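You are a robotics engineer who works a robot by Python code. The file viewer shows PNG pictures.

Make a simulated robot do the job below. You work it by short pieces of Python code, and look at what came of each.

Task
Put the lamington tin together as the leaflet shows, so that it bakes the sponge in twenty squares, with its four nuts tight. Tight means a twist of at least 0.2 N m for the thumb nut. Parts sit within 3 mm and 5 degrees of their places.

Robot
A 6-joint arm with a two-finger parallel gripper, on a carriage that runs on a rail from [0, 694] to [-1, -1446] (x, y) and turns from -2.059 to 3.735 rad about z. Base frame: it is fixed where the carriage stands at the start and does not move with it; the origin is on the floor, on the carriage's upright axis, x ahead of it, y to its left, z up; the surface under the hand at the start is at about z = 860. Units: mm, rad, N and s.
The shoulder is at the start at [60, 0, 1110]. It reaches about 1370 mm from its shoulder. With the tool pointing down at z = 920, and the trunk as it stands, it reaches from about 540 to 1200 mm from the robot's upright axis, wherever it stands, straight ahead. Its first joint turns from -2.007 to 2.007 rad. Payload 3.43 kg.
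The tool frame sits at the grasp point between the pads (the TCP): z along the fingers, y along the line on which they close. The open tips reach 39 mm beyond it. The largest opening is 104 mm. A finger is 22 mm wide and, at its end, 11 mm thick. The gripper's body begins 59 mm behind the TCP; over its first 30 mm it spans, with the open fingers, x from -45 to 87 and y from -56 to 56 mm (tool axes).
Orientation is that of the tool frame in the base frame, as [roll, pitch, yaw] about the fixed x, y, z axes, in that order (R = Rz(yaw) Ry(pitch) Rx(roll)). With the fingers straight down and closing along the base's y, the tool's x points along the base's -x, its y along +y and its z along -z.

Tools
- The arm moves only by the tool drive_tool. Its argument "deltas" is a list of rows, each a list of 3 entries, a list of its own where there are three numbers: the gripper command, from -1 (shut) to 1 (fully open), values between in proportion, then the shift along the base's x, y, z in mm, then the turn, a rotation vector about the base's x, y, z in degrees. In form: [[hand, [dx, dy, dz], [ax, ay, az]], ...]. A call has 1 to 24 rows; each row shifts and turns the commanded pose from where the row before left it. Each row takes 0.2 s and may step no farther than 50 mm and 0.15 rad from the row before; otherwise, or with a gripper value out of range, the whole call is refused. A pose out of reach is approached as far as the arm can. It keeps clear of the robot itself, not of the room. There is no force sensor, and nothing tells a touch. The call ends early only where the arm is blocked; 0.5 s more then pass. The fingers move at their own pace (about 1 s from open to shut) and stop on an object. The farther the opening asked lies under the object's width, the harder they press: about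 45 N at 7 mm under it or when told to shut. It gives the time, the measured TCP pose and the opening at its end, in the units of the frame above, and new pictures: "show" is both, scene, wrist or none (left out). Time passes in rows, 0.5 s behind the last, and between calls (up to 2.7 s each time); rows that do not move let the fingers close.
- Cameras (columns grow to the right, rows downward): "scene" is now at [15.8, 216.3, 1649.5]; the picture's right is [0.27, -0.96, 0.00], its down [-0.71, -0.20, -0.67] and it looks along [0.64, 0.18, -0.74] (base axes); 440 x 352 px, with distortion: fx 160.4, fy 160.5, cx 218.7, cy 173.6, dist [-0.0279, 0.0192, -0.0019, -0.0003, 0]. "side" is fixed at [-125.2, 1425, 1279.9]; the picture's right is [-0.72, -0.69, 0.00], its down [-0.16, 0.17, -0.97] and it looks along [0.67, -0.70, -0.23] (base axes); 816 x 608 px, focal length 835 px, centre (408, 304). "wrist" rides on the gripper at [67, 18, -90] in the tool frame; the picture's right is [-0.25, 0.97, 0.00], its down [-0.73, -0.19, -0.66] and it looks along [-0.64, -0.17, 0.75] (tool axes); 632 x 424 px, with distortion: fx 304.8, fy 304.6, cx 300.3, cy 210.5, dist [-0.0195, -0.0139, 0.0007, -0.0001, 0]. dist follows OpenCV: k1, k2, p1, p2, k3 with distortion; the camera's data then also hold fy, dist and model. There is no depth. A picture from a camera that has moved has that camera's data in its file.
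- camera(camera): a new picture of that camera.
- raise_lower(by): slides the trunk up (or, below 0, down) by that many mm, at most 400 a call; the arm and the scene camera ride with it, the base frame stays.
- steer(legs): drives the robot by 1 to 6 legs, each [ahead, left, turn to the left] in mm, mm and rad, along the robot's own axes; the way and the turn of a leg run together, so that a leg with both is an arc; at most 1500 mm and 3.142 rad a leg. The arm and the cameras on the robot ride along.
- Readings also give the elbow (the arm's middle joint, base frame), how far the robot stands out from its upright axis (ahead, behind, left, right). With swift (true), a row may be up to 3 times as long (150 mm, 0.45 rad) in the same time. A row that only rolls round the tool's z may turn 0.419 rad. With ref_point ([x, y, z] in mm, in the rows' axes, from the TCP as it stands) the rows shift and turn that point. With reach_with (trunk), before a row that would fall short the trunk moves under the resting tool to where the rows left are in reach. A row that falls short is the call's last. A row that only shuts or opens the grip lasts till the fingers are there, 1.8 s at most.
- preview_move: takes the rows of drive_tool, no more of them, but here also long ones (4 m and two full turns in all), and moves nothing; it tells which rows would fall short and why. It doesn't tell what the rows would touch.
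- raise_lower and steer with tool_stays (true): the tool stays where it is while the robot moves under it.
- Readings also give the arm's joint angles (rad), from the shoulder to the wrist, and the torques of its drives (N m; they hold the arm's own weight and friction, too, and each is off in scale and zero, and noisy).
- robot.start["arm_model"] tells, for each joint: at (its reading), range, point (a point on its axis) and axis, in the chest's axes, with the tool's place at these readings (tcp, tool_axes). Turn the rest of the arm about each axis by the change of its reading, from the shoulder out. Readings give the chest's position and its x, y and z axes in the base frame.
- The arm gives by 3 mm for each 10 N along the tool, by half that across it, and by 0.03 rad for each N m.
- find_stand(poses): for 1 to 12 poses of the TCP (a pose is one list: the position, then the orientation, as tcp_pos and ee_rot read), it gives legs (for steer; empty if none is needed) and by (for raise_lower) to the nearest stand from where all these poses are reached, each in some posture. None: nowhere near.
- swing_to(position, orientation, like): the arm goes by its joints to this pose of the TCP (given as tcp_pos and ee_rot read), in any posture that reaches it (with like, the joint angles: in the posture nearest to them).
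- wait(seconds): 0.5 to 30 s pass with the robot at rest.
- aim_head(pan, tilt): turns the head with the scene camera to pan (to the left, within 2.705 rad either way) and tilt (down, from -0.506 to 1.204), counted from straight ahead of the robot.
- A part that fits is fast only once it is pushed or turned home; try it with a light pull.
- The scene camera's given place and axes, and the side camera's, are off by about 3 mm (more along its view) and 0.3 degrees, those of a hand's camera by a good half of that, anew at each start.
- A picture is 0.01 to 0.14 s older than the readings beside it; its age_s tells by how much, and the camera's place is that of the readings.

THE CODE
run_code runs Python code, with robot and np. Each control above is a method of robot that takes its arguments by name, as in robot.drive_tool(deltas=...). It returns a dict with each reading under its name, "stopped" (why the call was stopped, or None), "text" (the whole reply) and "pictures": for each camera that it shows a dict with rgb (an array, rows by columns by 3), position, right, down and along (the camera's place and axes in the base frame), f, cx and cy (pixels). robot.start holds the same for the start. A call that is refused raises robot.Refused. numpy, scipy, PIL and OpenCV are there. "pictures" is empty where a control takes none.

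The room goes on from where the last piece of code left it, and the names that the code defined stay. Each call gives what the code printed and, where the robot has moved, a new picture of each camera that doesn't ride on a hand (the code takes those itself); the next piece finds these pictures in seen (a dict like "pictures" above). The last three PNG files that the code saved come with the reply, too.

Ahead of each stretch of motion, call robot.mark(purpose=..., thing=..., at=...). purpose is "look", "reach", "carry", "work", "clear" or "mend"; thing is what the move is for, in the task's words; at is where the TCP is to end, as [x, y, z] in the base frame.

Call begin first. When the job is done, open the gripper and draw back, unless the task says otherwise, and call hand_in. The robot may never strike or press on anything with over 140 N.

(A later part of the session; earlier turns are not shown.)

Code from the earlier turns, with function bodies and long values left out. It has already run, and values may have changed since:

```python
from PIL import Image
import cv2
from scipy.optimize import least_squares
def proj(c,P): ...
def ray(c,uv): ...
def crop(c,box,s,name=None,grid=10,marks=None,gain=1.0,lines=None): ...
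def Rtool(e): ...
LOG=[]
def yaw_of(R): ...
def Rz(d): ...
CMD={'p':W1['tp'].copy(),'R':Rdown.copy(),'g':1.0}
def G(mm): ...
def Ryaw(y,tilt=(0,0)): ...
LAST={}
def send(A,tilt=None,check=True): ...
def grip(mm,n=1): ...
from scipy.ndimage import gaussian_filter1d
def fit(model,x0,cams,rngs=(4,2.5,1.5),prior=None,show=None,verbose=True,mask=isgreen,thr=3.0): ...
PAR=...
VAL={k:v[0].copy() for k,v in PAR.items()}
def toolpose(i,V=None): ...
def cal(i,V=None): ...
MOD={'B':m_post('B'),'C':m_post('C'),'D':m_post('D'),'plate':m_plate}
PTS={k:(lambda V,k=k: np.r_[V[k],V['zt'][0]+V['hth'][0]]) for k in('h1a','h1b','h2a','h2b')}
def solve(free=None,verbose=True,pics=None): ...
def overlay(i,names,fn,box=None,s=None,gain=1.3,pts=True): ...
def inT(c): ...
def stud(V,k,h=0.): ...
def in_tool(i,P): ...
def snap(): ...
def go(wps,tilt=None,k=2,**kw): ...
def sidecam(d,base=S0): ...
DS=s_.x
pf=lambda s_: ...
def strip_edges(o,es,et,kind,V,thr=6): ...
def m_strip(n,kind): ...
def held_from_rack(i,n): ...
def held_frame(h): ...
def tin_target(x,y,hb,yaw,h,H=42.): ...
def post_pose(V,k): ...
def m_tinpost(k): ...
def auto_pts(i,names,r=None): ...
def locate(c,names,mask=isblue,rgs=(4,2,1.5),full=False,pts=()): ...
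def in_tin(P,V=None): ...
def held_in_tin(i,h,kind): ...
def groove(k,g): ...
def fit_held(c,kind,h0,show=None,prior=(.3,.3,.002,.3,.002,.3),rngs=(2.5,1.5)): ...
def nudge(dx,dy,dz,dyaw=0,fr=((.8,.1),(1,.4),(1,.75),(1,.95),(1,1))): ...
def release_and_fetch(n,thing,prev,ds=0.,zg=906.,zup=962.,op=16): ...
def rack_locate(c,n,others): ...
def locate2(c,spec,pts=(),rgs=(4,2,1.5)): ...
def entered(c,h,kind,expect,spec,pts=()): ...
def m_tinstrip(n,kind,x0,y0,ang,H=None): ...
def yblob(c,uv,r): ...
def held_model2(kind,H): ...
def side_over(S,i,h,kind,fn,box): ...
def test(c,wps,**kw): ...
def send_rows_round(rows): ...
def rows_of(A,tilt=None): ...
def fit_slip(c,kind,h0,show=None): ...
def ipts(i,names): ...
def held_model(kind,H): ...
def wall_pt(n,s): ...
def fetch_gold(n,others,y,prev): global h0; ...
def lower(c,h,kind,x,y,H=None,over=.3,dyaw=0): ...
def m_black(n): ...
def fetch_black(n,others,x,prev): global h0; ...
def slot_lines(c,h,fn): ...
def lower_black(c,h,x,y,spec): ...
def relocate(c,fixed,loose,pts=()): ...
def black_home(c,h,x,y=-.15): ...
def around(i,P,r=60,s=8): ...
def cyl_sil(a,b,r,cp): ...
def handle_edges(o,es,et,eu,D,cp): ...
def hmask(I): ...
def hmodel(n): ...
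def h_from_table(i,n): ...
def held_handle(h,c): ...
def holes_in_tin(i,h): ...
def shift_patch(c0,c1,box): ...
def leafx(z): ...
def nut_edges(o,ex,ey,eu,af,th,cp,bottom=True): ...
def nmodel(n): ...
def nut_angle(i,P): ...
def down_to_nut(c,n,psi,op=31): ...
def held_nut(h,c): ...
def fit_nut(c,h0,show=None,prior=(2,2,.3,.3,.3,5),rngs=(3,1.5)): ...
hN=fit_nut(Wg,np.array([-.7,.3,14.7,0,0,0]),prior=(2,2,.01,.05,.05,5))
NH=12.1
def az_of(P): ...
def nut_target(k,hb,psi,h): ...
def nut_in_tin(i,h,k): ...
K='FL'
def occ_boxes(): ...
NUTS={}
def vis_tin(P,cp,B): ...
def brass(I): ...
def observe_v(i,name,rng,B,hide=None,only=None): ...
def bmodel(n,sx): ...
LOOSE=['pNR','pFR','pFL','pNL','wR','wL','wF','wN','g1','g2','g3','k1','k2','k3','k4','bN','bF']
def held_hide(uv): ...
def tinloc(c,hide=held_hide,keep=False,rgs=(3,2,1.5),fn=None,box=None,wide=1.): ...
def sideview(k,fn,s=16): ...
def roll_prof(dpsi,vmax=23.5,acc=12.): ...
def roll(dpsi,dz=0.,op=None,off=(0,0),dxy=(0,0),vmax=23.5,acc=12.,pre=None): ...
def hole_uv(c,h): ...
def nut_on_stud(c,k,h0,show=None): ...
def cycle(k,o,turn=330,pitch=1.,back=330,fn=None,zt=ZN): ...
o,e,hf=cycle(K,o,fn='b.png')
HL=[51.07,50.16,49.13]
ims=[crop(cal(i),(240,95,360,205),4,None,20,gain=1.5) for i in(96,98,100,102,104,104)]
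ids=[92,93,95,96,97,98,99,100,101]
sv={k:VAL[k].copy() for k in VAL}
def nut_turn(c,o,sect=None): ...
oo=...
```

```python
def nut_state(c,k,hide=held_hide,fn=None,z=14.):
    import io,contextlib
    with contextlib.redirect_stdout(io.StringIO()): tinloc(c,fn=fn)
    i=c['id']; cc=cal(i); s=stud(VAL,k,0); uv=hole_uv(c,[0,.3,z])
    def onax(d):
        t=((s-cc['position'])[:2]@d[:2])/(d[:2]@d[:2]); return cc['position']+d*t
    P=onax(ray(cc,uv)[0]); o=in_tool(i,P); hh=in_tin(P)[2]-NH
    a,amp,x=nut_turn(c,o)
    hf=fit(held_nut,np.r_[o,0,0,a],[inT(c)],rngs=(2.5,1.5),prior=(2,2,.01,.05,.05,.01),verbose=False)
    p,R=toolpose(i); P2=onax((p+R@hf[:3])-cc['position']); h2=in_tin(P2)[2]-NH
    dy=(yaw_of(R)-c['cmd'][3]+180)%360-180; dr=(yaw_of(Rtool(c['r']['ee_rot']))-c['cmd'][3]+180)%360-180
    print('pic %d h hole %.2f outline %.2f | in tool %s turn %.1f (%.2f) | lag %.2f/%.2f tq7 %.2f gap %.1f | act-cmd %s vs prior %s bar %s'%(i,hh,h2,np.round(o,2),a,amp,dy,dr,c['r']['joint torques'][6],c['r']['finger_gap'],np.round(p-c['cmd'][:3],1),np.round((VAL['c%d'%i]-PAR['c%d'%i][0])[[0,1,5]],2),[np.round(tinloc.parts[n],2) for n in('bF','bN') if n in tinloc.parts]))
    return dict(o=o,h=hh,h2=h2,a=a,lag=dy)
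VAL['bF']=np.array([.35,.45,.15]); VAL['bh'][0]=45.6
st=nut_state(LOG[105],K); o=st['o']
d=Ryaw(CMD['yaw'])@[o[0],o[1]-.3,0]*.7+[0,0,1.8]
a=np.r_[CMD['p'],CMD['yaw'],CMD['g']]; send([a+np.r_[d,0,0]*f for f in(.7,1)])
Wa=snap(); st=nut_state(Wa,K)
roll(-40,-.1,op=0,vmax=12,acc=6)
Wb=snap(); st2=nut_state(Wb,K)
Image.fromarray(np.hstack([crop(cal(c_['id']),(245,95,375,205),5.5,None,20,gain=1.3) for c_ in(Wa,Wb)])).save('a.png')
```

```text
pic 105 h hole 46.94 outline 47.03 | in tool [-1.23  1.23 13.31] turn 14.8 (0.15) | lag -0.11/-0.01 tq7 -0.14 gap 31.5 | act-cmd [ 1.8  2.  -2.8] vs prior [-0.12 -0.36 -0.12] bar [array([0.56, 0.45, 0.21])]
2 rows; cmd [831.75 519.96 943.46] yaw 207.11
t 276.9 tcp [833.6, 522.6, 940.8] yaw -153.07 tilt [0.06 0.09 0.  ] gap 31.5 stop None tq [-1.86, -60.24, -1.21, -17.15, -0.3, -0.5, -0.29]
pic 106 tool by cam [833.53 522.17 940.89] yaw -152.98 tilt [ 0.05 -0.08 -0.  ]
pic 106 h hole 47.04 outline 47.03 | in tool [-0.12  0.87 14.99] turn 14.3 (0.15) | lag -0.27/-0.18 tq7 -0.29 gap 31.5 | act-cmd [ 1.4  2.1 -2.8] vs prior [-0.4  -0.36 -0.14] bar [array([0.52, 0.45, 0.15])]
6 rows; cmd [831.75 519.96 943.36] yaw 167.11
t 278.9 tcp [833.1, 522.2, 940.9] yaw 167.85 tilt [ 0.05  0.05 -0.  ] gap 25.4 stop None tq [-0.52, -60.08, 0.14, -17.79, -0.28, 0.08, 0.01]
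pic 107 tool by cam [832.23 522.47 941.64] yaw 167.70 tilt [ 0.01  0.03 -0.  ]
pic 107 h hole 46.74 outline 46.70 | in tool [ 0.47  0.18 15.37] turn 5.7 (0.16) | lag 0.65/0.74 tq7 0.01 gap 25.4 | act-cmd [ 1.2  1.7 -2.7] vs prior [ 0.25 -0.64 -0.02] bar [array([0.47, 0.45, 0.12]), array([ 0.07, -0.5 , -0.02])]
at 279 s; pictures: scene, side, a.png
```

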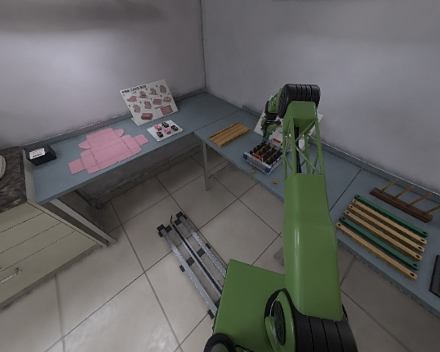

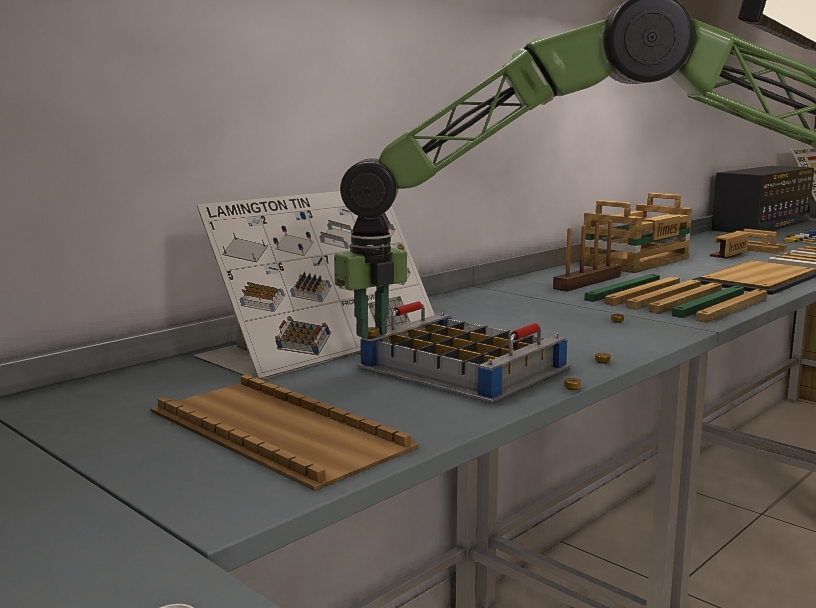

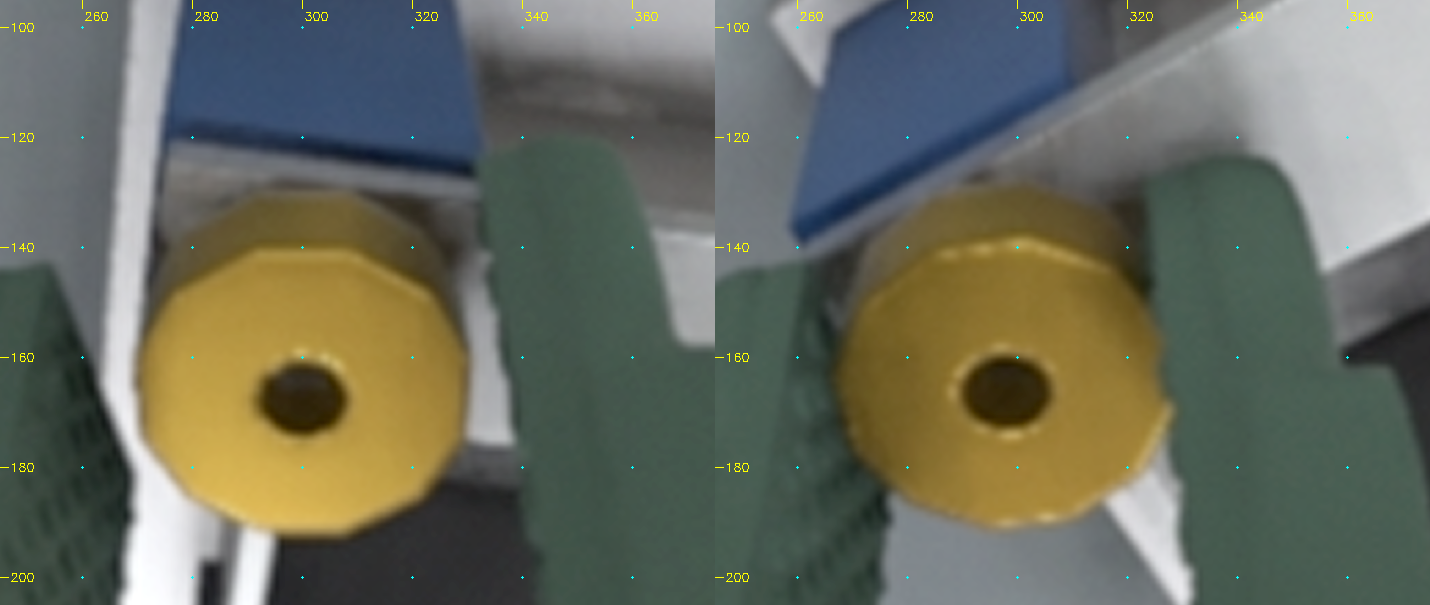

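```python
SS=[robot.camera(camera='side')['pictures']['side'] for _ in range(6)]
avg=dict(SS[0]); avg['rgb']=np.mean([s_['rgb'] for s_ in SS],0).astype(np.uint8)
sc=sidecam(DS,avg)
def circ(k,h,r): 
    s=stud(VAL,k,h); return proj(sc,np.array([s+[r*np.cos(a),r*np.sin(a),0] for a in np.linspace(0,6.283,40)]))
L=[circ('FL',59.0,13),circ('FL',50.6,13)]+[proj(sc,np.linspace(e[0],e[1],9)) for e in MOD['bF'](VAL,sc['position'])]
b=(353,320,389,348)
im1=crop(avg,b,20,None,10,gain=1.4); im2=crop(avg,b,20,None,10,gain=1.4,lines=L)
u=proj(sc,VAL['n1']); b2=(int(u[0])-18,int(u[1])-8,int(u[0])+18,int(u[1])+20)
def circ2(P,z,r): return proj(sc,np.array([[P[0]+r*np.cos(a),P[1]+r*np.sin(a),z] for a in np.linspace(0,6.283,40)]))
im3=crop(avg,b2,20,None,10,gain=1.4); im4=crop(avg,b2,20,None,10,gain=1.4,lines=[circ2(VAL['n1'],872.4,13),circ2(VAL['n1'],864,13),circ2(VAL['n1'],860.2,8)])
Image.fromarray(np.vstack([np.hstack([im1,im2]),np.hstack([im3,im4])])).save('a.png')
print(robot.camera(camera='wrist').keys(), VAL['zt'])
```

```text
dict_keys(['stopped', 'text', 'taken', 'pictures']) [860.32]
at 279 s; pictures: a.png
```

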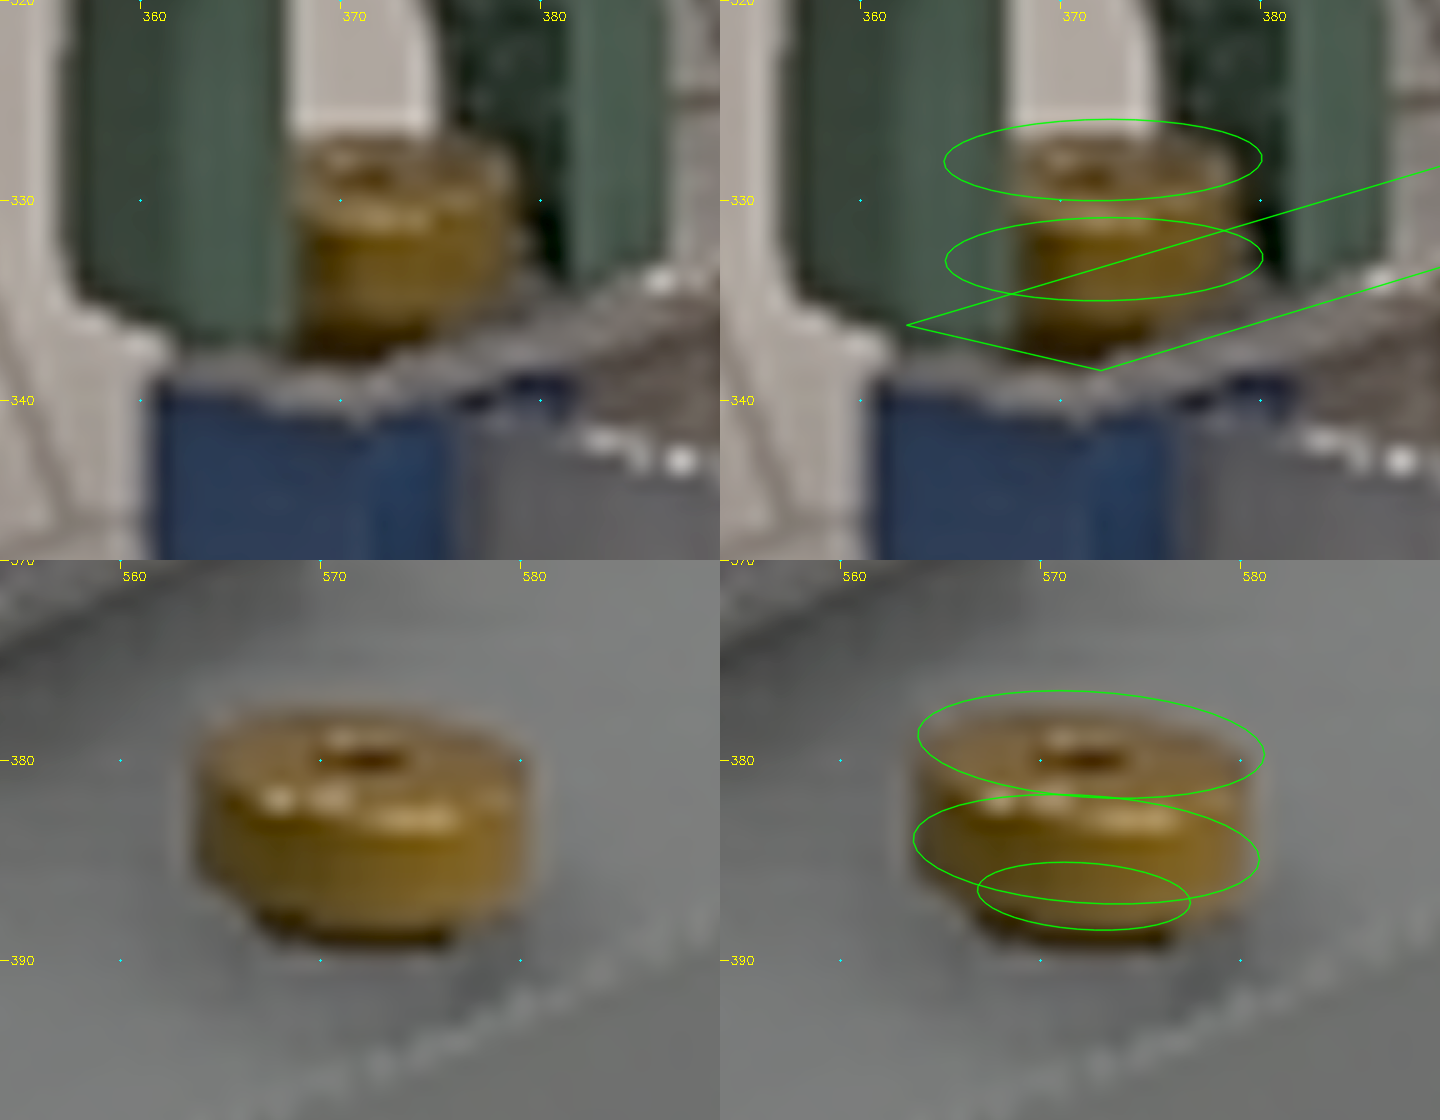

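```python
VAL['bh'][0]=45.8; NUTS['FL']=(49.5,59.)
robot.mark(purpose='clear',thing='thumb nut',at=[CMD['p'][0],CMD['p'][1],995])
grip(33)
N=VAL['n1']; psi=VAL['n1a'][0]+180
robot.mark(purpose='reach',thing='thumb nut',at=[N[0],N[1],888])
go([(CMD['p'][0],CMD['p'][1],998,CMD['yaw'],34,25),(N[0],N[1],998,psi,34),(N[0],N[1],912,psi,34,22)],rad=[22,26])
Wa=snap(); locate2(Wa,['Nn1'],['n1']); print(in_tool(Wa['id'],[N[0],N[1],VAL['nd'][2]]))
overlay(Wa['id'],['Nn1','plate','pNR','wN','bN'],'a.png')
s_=robot.camera(camera='side')['pictures']['side']; Image.fromarray(crop(s_,(340,240,640,410),5,None,20,gain=1.3)).save('b.png')
```

```text
1 rows; cmd [831.75 519.96 943.36] yaw 167.11
t 279.4 tcp [832.6, 521.0, 941.2] yaw 167.22 tilt [ 0.02 -0.06 -0.  ] gap 32.5 stop None tq [-1.54, -61.18, -1.64, -17.45, -0.63, -0.5, -0.38]
16 rows; cmd [537.15 382.15 912.  ] yaw 183.45
t 282.8 tcp [537.7, 383.4, 909.8] yaw -176.68 tilt [ 0.16 -0.16  0.  ] gap 33.6 stop None tq [0.24, -46.83, -1.67, -7.69, -0.39, -0.68, -0.43]
q [-0.278, 0.829, 0.0, 1.965, -0.002, 0.346, -2.344] FK-cmd [-0.96  1.93 -1.29] -360.09 [ 0.04 -0.09]
pic 108 tool by cam [537.98 383.35 909.87] yaw -176.57 tilt [ 0.12 -0.14  0.  ]
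{'Nn1': (55, 0.2), 'n1': (2, 0.13)} sd [0.11 0.06 0.22 0.06 0.06 0.06]
actual-cmd [   0.72    1.7    -2.25 -360.08    0.14   -0.15]
[-0.93  1.74 37.34]
at 283 s; pictures: scene, side, a.png, b.png
```

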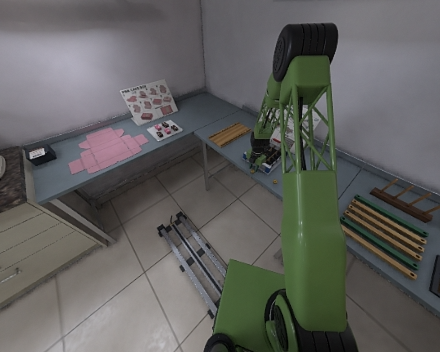

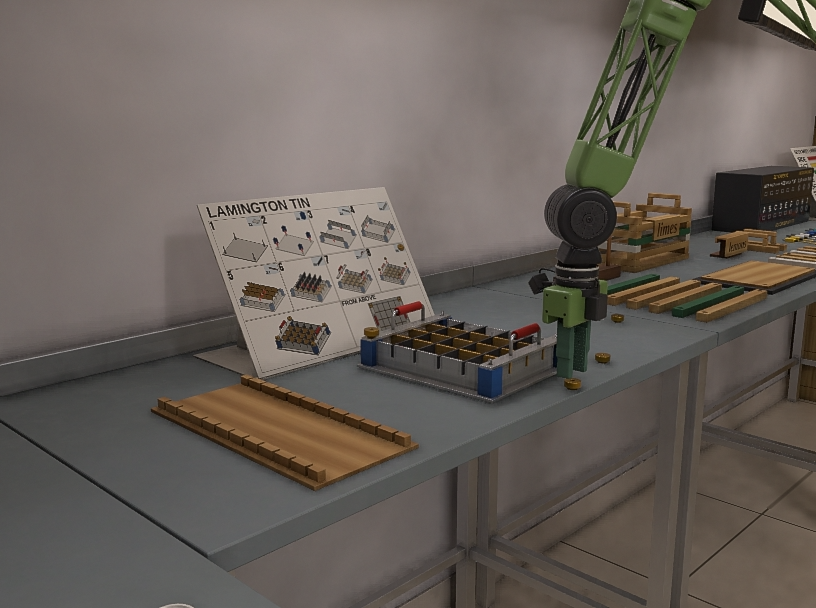

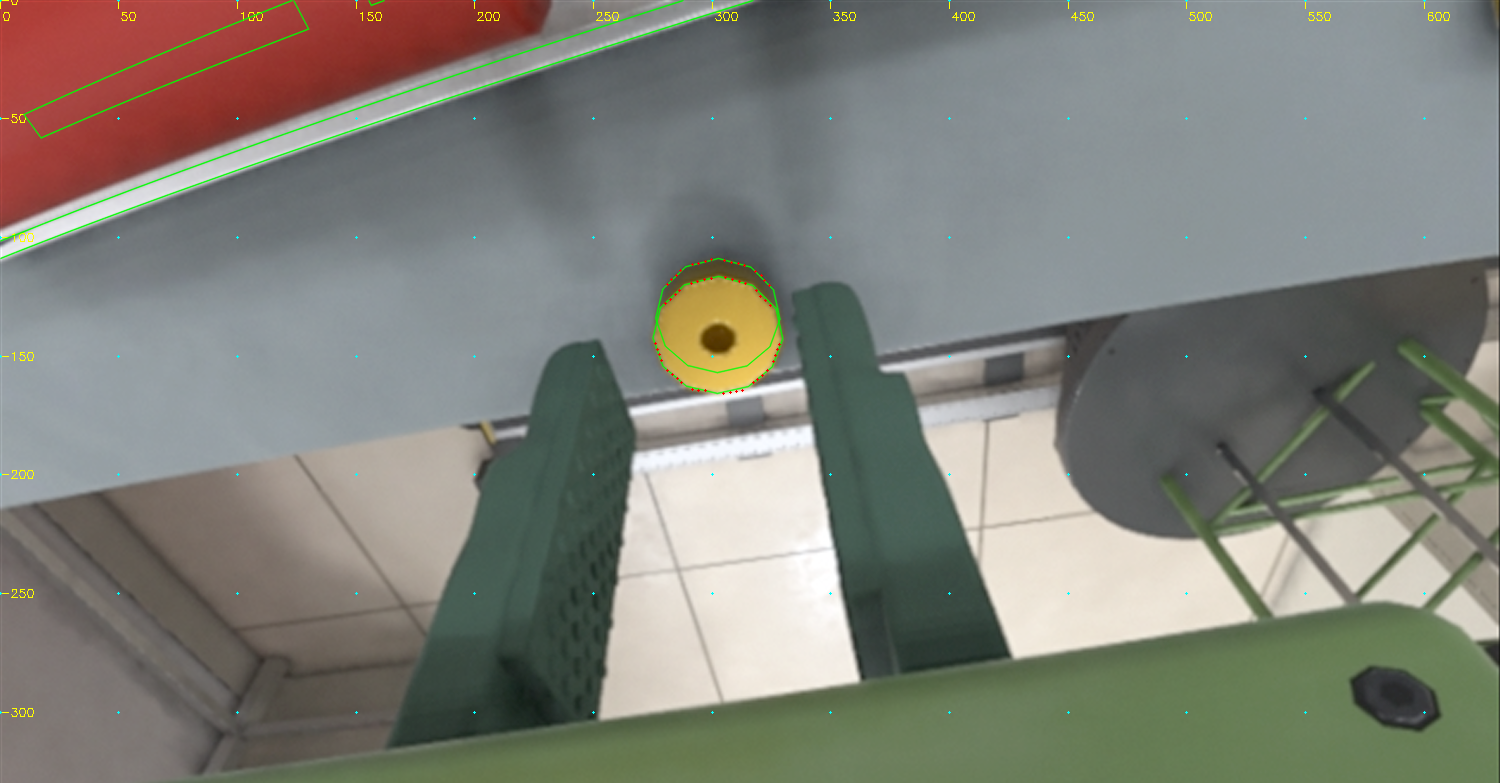

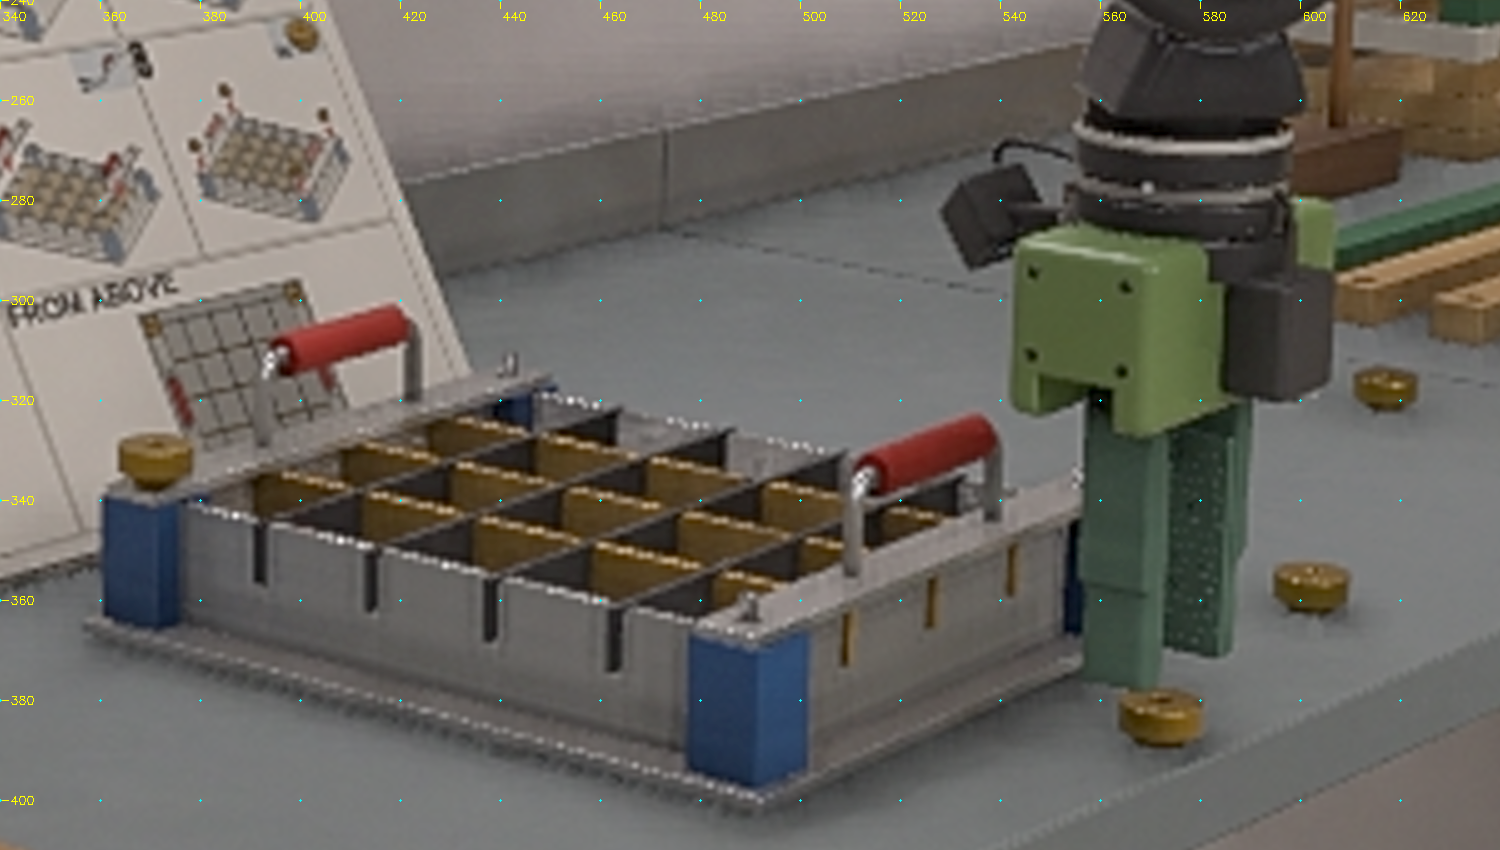

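```python
def wrap(a): return (a+180)%360-180
def to_cmd(i,P,yaw):
    p,R=toolpose(i); return np.r_[np.asarray(P)+CMD['p']-p, yaw+wrap(CMD['yaw']-yaw_of(R))]
NY=.3
def down_to_nut(c,n,psi,op=31):
    N=VAL[n]; P=np.array([N[0],N[1],VAL['nd'][2]])-Ryaw(psi)@[0,NY,15.3]
    q=to_cmd(c['id'],P,psi); go([(q[0],q[1],q[2],q[3],op,12)],k=2)
def take_nut(c,n,psi):
    N=VAL[n]; down_to_nut(c,n,psi)
    cb=snap(); locate2(cb,['N'+n],[n]); o=in_tool(cb['id'],[N[0],N[1],VAL['nd'][2]]); print('before closing',o)
    off=toolpose(cb['id'])[0]-CMD['p']
    assert abs(o[0])<2.5 and abs(o[1])<2.5 and 13<o[2]<17.5
    grip(0); cg=snap(); PTS.pop(n,None)
    h=fit_nut(cg,np.array([o[0],.3,o[2]-.3,0,0,0]),prior=(2,2,.01,.05,.05,3),show='a.png')
    assert 23.5<LAST['r']['finger_gap']<27.5
    return cg,h,off
Wg,hN,off=take_nut(Wa,'n1',psi)
K='NL'; psi2=az_of(stud(VAL,K))+165.5; q=nut_target(K,61,psi2,hN)-off*[.7,.7,1]; print(psi2,q)
robot.mark(purpose='carry',thing='thumb nut',at=list(stud(VAL,K,78)))
go([(CMD['p'][0]-2,CMD['p'][1]+5,935,CMD['yaw']+3,None,25),(545,470,975,psi2-12,None),(q[0],q[1],972,psi2,None,25),(q[0],q[1],q[2],psi2,None,12)],rad=[20,28,10])
Wh=snap(); tinloc(Wh,keep=True,fn='b.png'); print(tinloc.parts)
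h2=fit_nut(Wh,hN,prior=(2,2,.01,.05,.05,3),show='c.png'); print(hole_uv(Wg,hN),hole_uv(Wh,hN)); print(nut_in_tin(Wh['id'],hN,K),nut_in_tin(Wh['id'],h2,K))
```

```text
5 rows; cmd [536.41 380.75 889.95] yaw 183.53
t 284.0 tcp [536.4, 382.0, 887.9] yaw -176.68 tilt [ 0.04 -0.17  0.  ] gap 30.5 stop None tq [-1.89, -47.49, -1.97, -8.97, -0.65, -0.51, -0.29]
q [-0.278, 0.86, 0.0, 1.969, -0.002, 0.312, -2.346] FK-cmd [-1.41  1.99 -2.94] -360.05 [ 0.   -0.05]
pic 109 tool by cam [537.9  382.04 887.39] yaw -176.77 tilt [0.02 0.07 0.  ]
{'Nn1': (56, 0.29), 'n1': (2, 0.18)} sd [0.11 0.05 0.21 0.06 0.06 0.06]
actual-cmd [   1.09    1.71   -2.6  -360.26    0.03   -0.07]
before closing [-0.39  0.3  14.94]
1 rows; cmd [536.41 380.75 889.95] yaw 183.53
t 284.8 tcp [536.4, 382.0, 887.9] yaw -176.68 tilt [ 0.04 -0.17  0.  ] gap 25.4 stop None tq [-2.3, -48.98, -0.41, -7.63, -0.62, -0.56, -0.33]
pic 110 tool by cam [537.8  382.04 887.39] yaw -176.77 tilt [ 0.03  0.07 -0.  ]
fit [-0.49  0.16 14.64 -0.   -0.03  0.49] n 55 med res 0.30
216.6005692212515 [598.24 505.12 956.84]
11 rows; cmd [598.24 505.12 956.84] yaw 216.60
t 287.1 tcp [599.5, 507.0, 954.4] yaw -143.56 tilt [0.11 0.01 0.  ] gap 25.4 stop None tq [-1.33, -53.04, -1.22, -13.01, -0.63, -0.45, -0.2]
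q [-0.318, 0.885, 0.0, 1.62, 0.002, 0.634, -2.887] FK-cmd [-1.24  2.71 -2.65] -360.03 [ 0.16 -0.04]
pic 111 tool by cam [599.88 507.16 953.69] yaw -143.57 tilt [ 0.15 -0.04  0.  ]
{'plate': (25, 0.06), 'pNR': (4, 0.42), 'pNL': (19, 0.14), 'wR': (13, 0.71), 'wL': (32, 0.12), 'g1': (39, 0.06), 'g2': (59, 0.1), 'g3': (41, 0.15), 'k3': (12, 0.96), 'k4': (104, 0.42), 'bN': (91, 0.27)} sd [0.15 0.11 0.16 0.06 0.06 0.05]
actual-cmd [ 0.93  1.86 -3.31 -0.23  0.11 -0.01] vs prior [-0.52 -0.09 -0.52 -0.02  0.   -0.07]
{'pNR': array([ 0.39, -0.13,  0.04]), 'pNL': array([ 0.02, -0.03, -1.42]), 'wR': array([0.49, 0.33, 0.07]), 'wL': array([-0.44,  0.11,  0.04]), 'g1': array([-0.26,  0.09,  0.12]), 'g2': array([-0.41, -0.05,  0.11]), 'g3': array([-0.5 , -0.11,  0.07]), 'k3': array([0.89, 0.52, 0.03]), 'k4': array([ 0.26, -0.12,  0.15]), 'bN': array([ 0.64, -0.08, -0.04])}
fit [-0.4   0.16 14.64 -0.   -0.03  0.35] n 52 med res 0.13
[298.3  169.42] [298.1  169.32]
[ 0.22  0.7  60.29] [ 0.3   0.75 60.29]
at 287 s; pictures: scene, side, a.png, b.png, c.png
```

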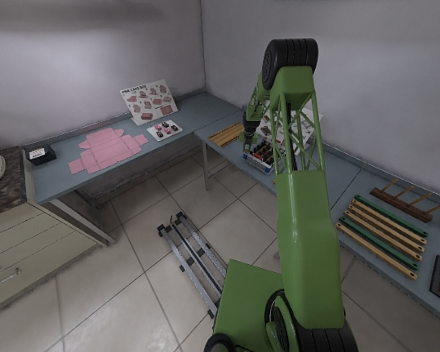

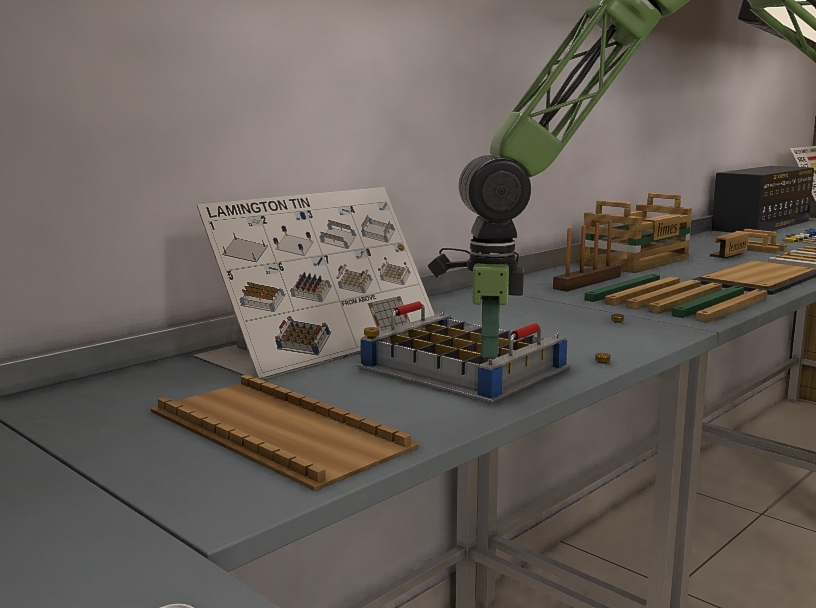

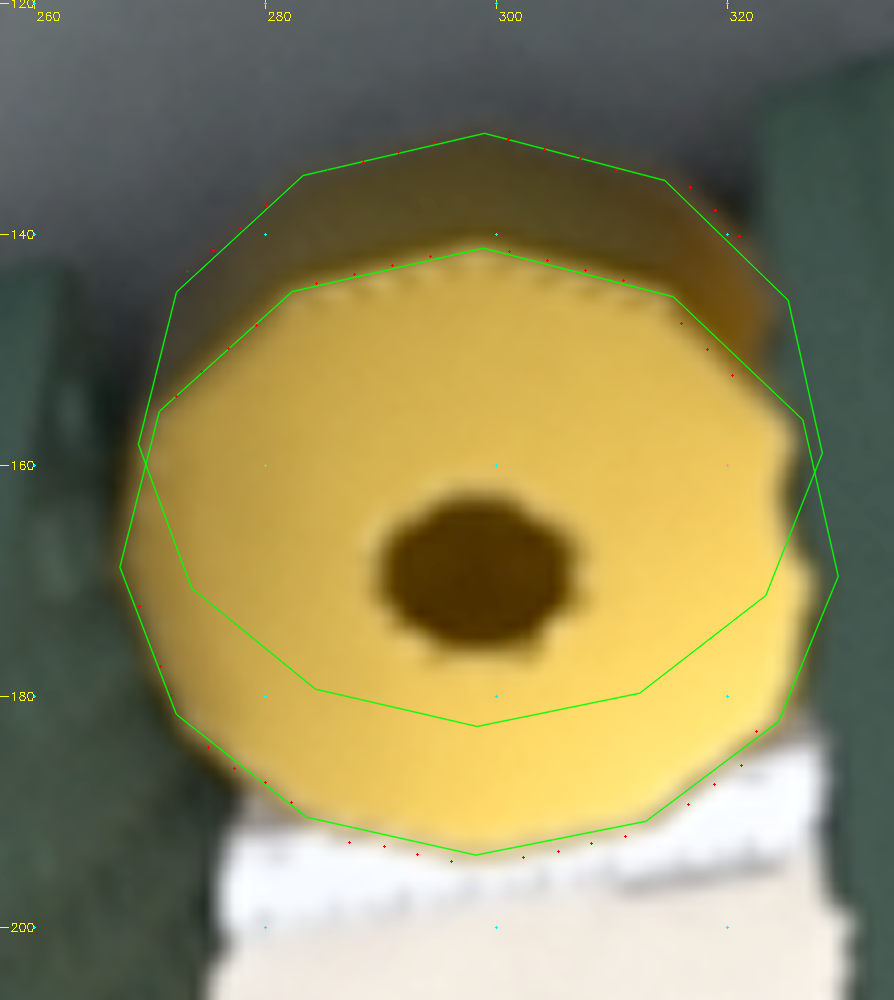

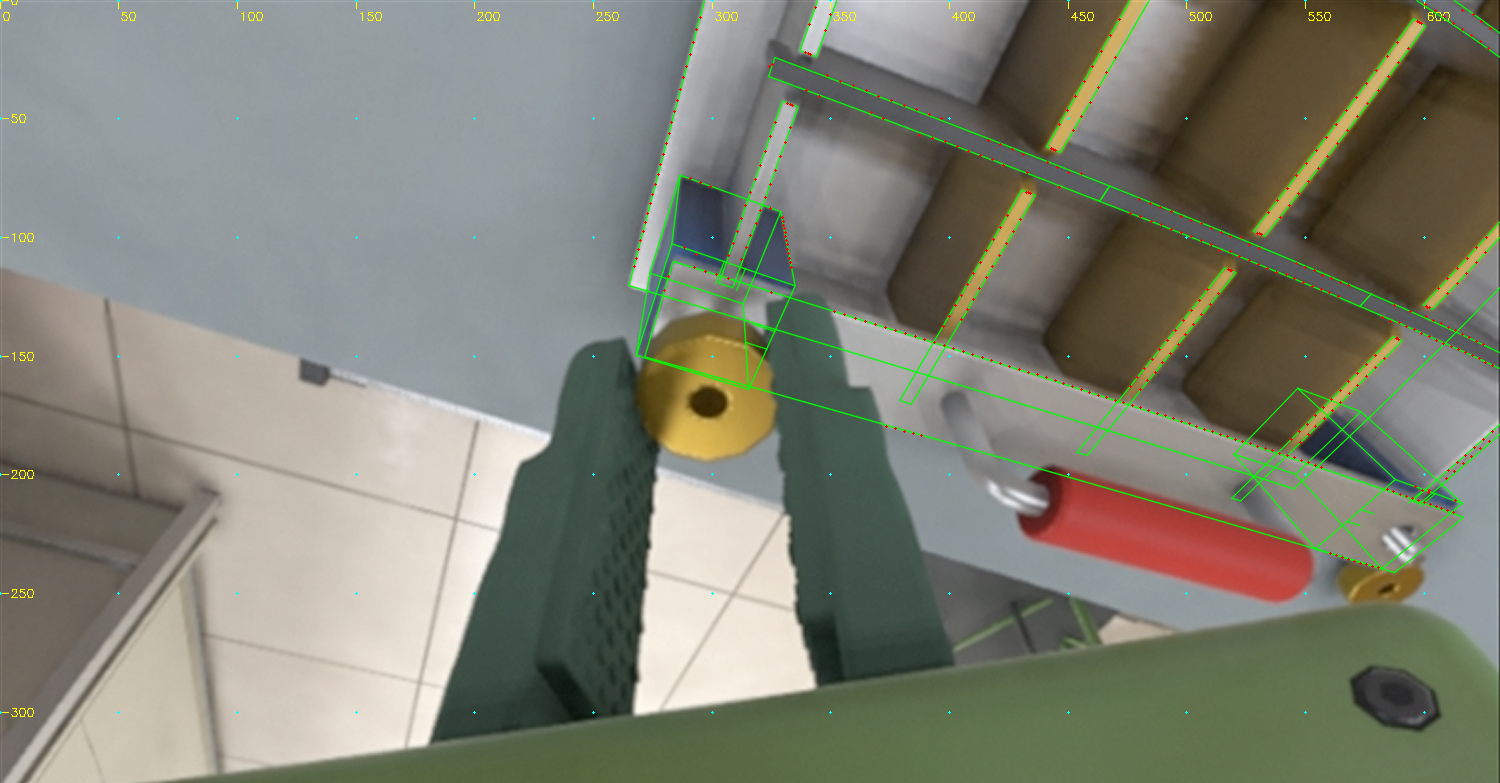

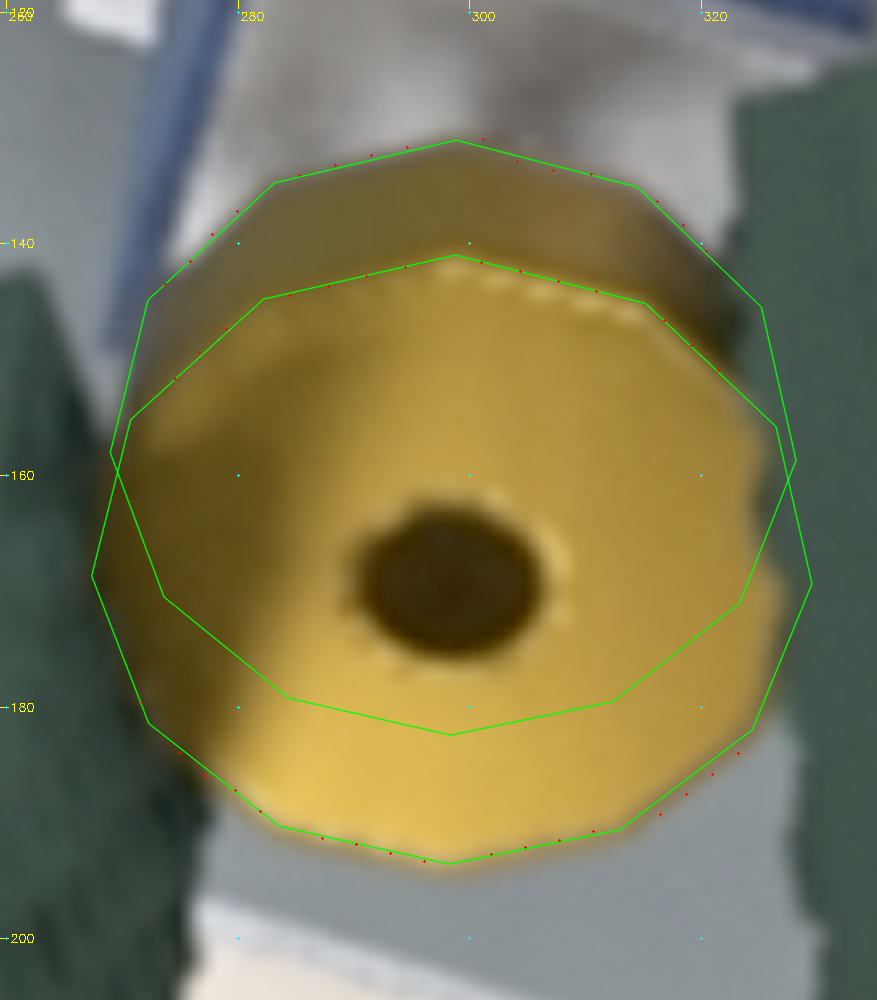

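```python
def set_on(c,h,k,ht=49.6):
    e=nut_in_tin(c['id'],h,k); D=e[2]-ht
    hs=[e[2]-1.5,56,54,52.3,51,ht+.4,ht]
    fr=[(min(1,.7+.3*j),(e[2]-z)/D) for j,z in enumerate(hs)]
    nudge(-e[0],-e[1],-D,0,fr=fr)
    c1=snap(); st=nut_state(c1,k,fn='b.png'); print('held',nut_in_tin(c1['id'],h,k),hole_uv(c1,h)); return c1,st
W1,st=set_on(Wh,(hN+h2)/2,K)
```

```text
7 rows; cmd [598.03 504.38 946.14] yaw 216.60
t 288.6 tcp [598.6, 506.6, 943.4] yaw -143.56 tilt [0.04 0.1  0.  ] gap 24.0 stop None tq [-0.27, -52.88, -1.3, -14.78, -0.67, -0.41, -0.08]
q [-0.316, 0.895, 0.0, 1.625, 0.003, 0.621, -2.887] FK-cmd [-0.77  1.17 -2.24] -360.20 [0.09 0.06]
pic 112 tool by cam [599.18 505.91 943.65] yaw -143.60 tilt [ 0.09  0.08 -0.  ]
pic 112 h hole 50.84 outline 50.53 | in tool [ 0.2   0.13 13.83] turn -8.3 (0.13) | lag -0.25/-0.16 tq7 -0.08 gap 24.0 | act-cmd [ 0.5  1.3 -2.9] vs prior [-0.36 -0.53 -0.07] bar [array([ 0.66, -0.06, -0.03])]
held [-0.5  -0.51 50.03] [297.95 168.86]
at 289 s; pictures: scene, side, b.png
```

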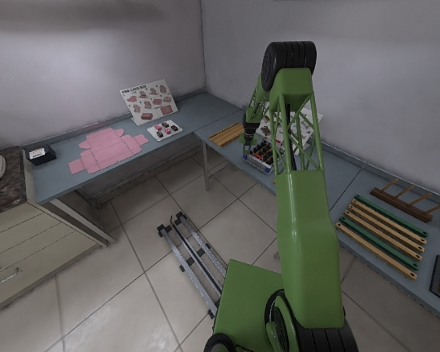

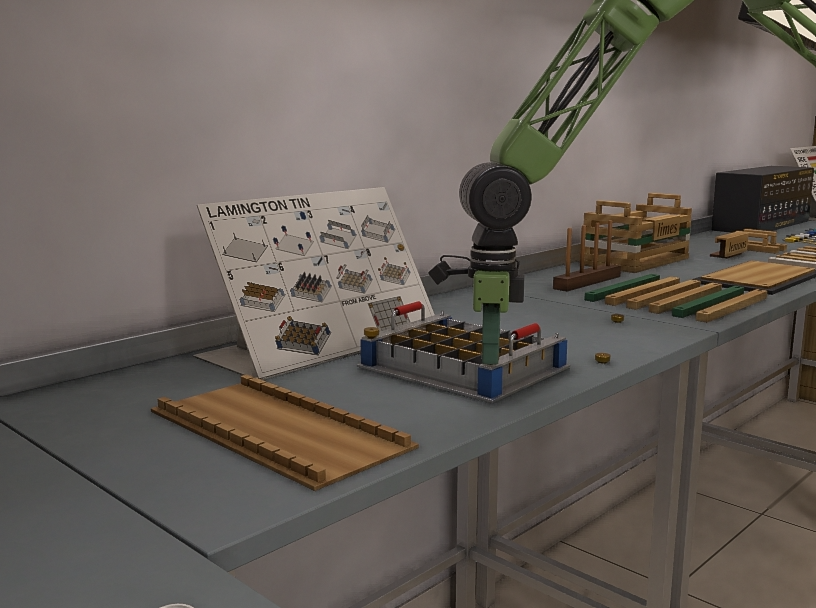

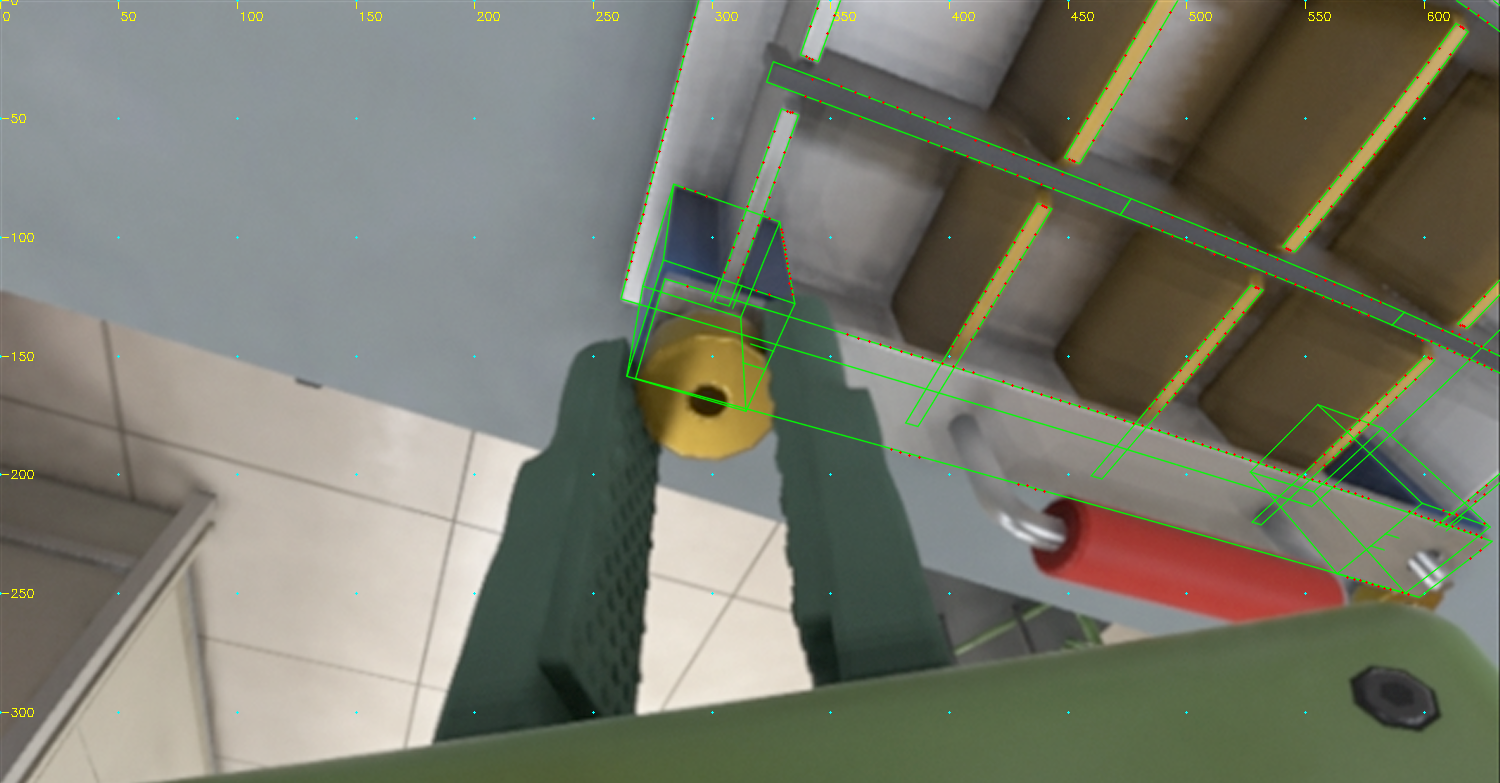

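```python
Image.fromarray(np.vstack([np.hstack([crop(cal(i),(245,110,355,205),6.3,None,20,gain=1.4) for i in pr]) for pr in((111,112),(96,98))])).save('a.png')
for i in(111,112):
    fit(held_nut,np.r_[hN[:3],0,0,0 if i==111 else -8],[inT(LOG[i])],rngs=(2.5,1.5),prior=(2,2,2,5,5,3))
S_=sideview('NL','b.png')
```

```text
fit [ 0.22  0.38 13.48 -0.67  0.41 -0.78] n 52 med res 0.13
fit [ 1.44  0.62 11.9  -0.86  2.23 -8.42] n 53 med res 0.14
at 289 s; pictures: a.png, b.png
```

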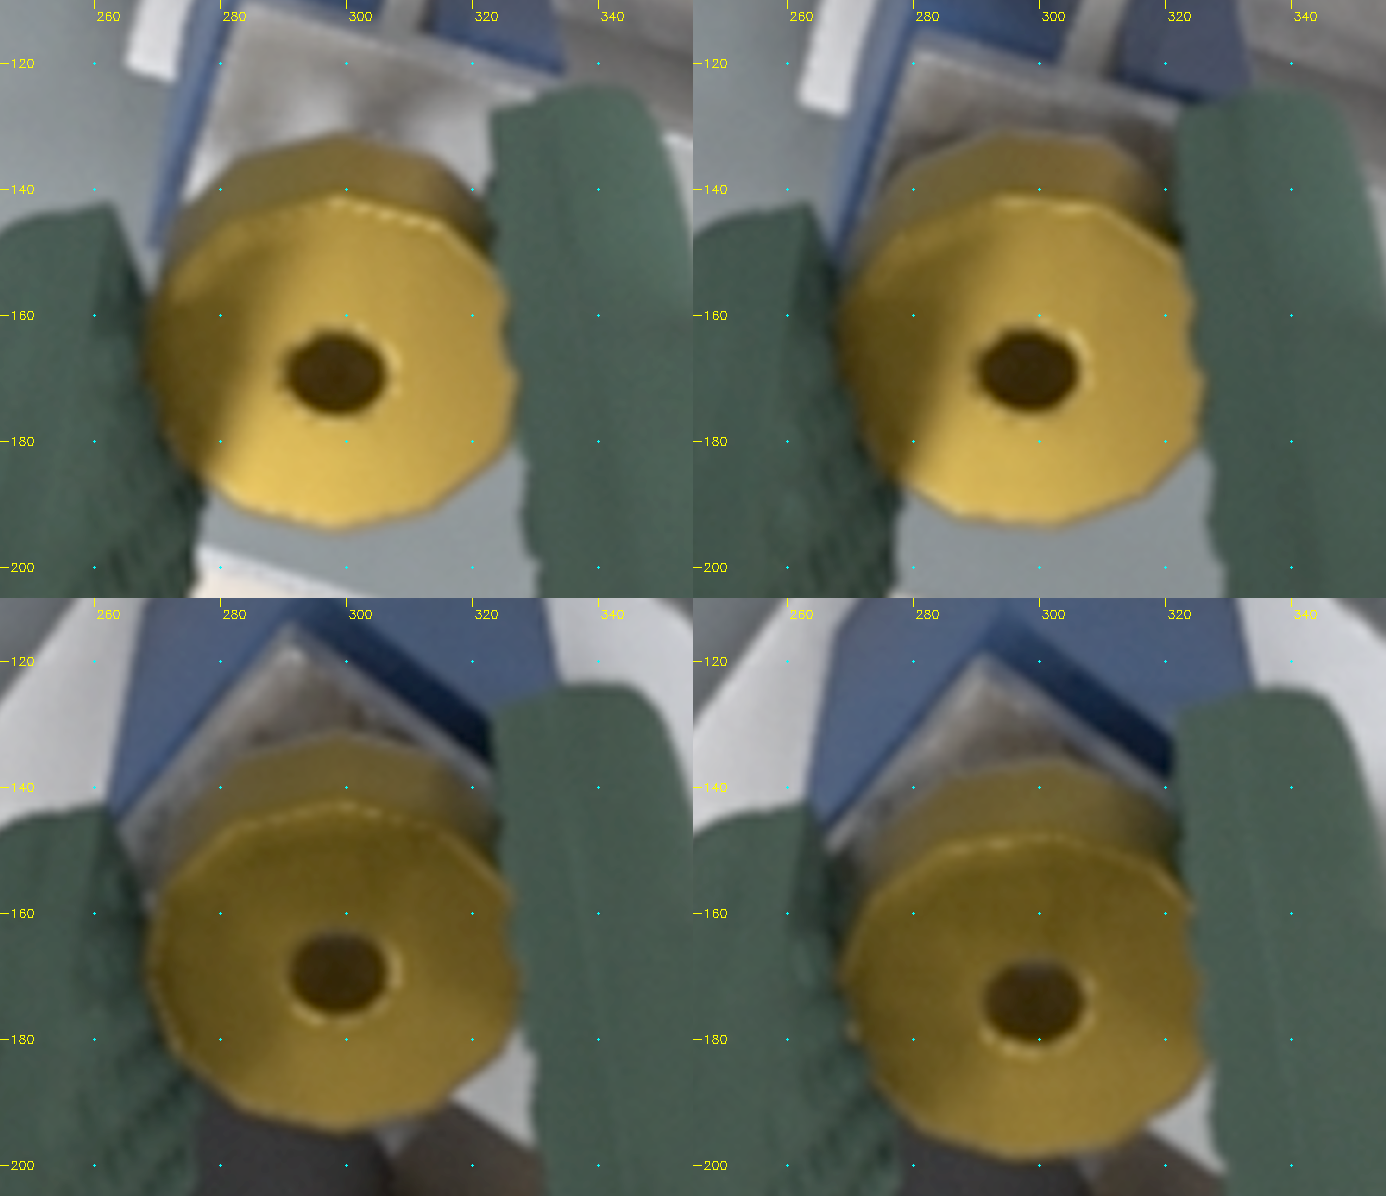

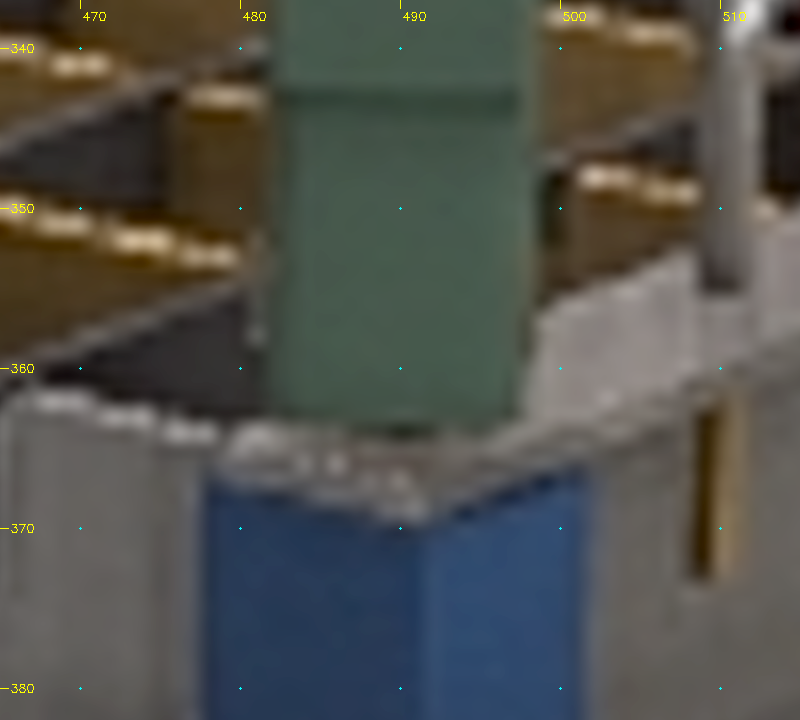

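```python
def roll(dpsi,dz=0.,op=None,off=(0,0),dxy=(0,0),vmax=23.5,acc=12.,front=False):
    fr=roll_prof(dpsi,vmax,acc); p0=CMD['p'].copy(); y0=CMD['yaw']; g=float(np.clip(CMD['g'] if op is None else G(op),-1,1)); o=np.r_[off,0]
    rows=[]; p=p0.copy(); y=y0
    if op is not None and abs(g-CMD['g'])>1e-6: rows.append([g,[0.,0.,0.],[0.,0.,0.]])
    for j,f in enumerate(fr):
        yy=y0+dpsi*f; fz=min(1,(j+1)/3) if front else f
        pp=p0+Ryaw(y0)@o-Ryaw(yy)@o+np.r_[np.array(dxy)*f,dz*fz]
        rows.append([g,[float(x) for x in pp-p],[0.,0.,float(yy-y)]]); p=pp; y=yy
    t=robot.preview_move(deltas=rows)['text']
    if 'every row' not in t: raise RuntimeError(t)
    r=robot.drive_tool(deltas=rows); LAST['r']=r
    if r['stopped']: print('STOPPED',r['text']); raise RuntimeError('stopped')
    CMD.update(p=p,R=Rz(dpsi)@CMD['R'],yaw=y,g=g); print('t %.1f roll %.0f -> yaw %.1f'%(r['t'],dpsi,y),r['joint torques'])
    return r
def qsnap():
    import io,contextlib
    with contextlib.redirect_stdout(io.StringIO()): return snap()
ZN=15.4
def cycle(k,st,turn=330,back=330,press=0.,fn=None):
    o=st['o']; p0=CMD['p'].copy(); y0=CMD['yaw']; drop=turn/360
    roll(-turn,-drop-press,op=0,off=(o[0]*.8,0))
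    ca=qsnap(); sa=nut_state(ca,k)
    want=p0+Ryaw(y0)@[o[0],o[1]-.3,0]*.6+[0,0,-drop+np.clip((ZN-o[2])*.7,-1,2)+press*2]
    d=want-CMD['p']
    roll(back,d[2],op=32,dxy=d[:2],front=True)
    cb=qsnap(); sb=nut_state(cb,k,fn=fn); sb['c']=cb; sb['ca']=ca; sb['sa']=sa
    return sb
robot.mark(purpose='work',thing='thumb nut',at=list(stud(VAL,K,74.4)))
HL=[st['h']]
st=cycle(K,st,press=.6,fn='b.png'); HL.append(st['h']); print(np.round(HL,2))
```

```text
t 292.9 roll -330 -> yaw -113.4 [-1.19, -51.73, -2.93, -12.86, -0.57, -0.48, -0.59]
pic 113 h hole 49.97 outline 50.37 | in tool [ 0.24  0.23 13.75] turn -7.8 (0.10) | lag 0.20/0.09 tq7 -0.59 gap 24.0 | act-cmd [ 0.5  1.3 -2.3] vs prior [ 0.38 -0.08  0.13] bar [array([ 0.72, -0.08,  0.17])]
t 297.8 roll 330 -> yaw 216.6 [-1.67, -51.48, -0.58, -12.37, -0.5, -0.46, -0.3]
pic 114 h hole 50.12 outline 49.89 | in tool [-0.42  0.25 16.61] turn -8.6 (0.14) | lag -0.19/-0.05 tq7 -0.30 gap 31.7 | act-cmd [ 0.9  1.6 -2.2] vs prior [-0.42 -0.47 -0.15] bar [array([ 0.57, -0.08, -0.1 ])]
[50.84 50.12]
at 298 s; pictures: scene, side, b.png
```

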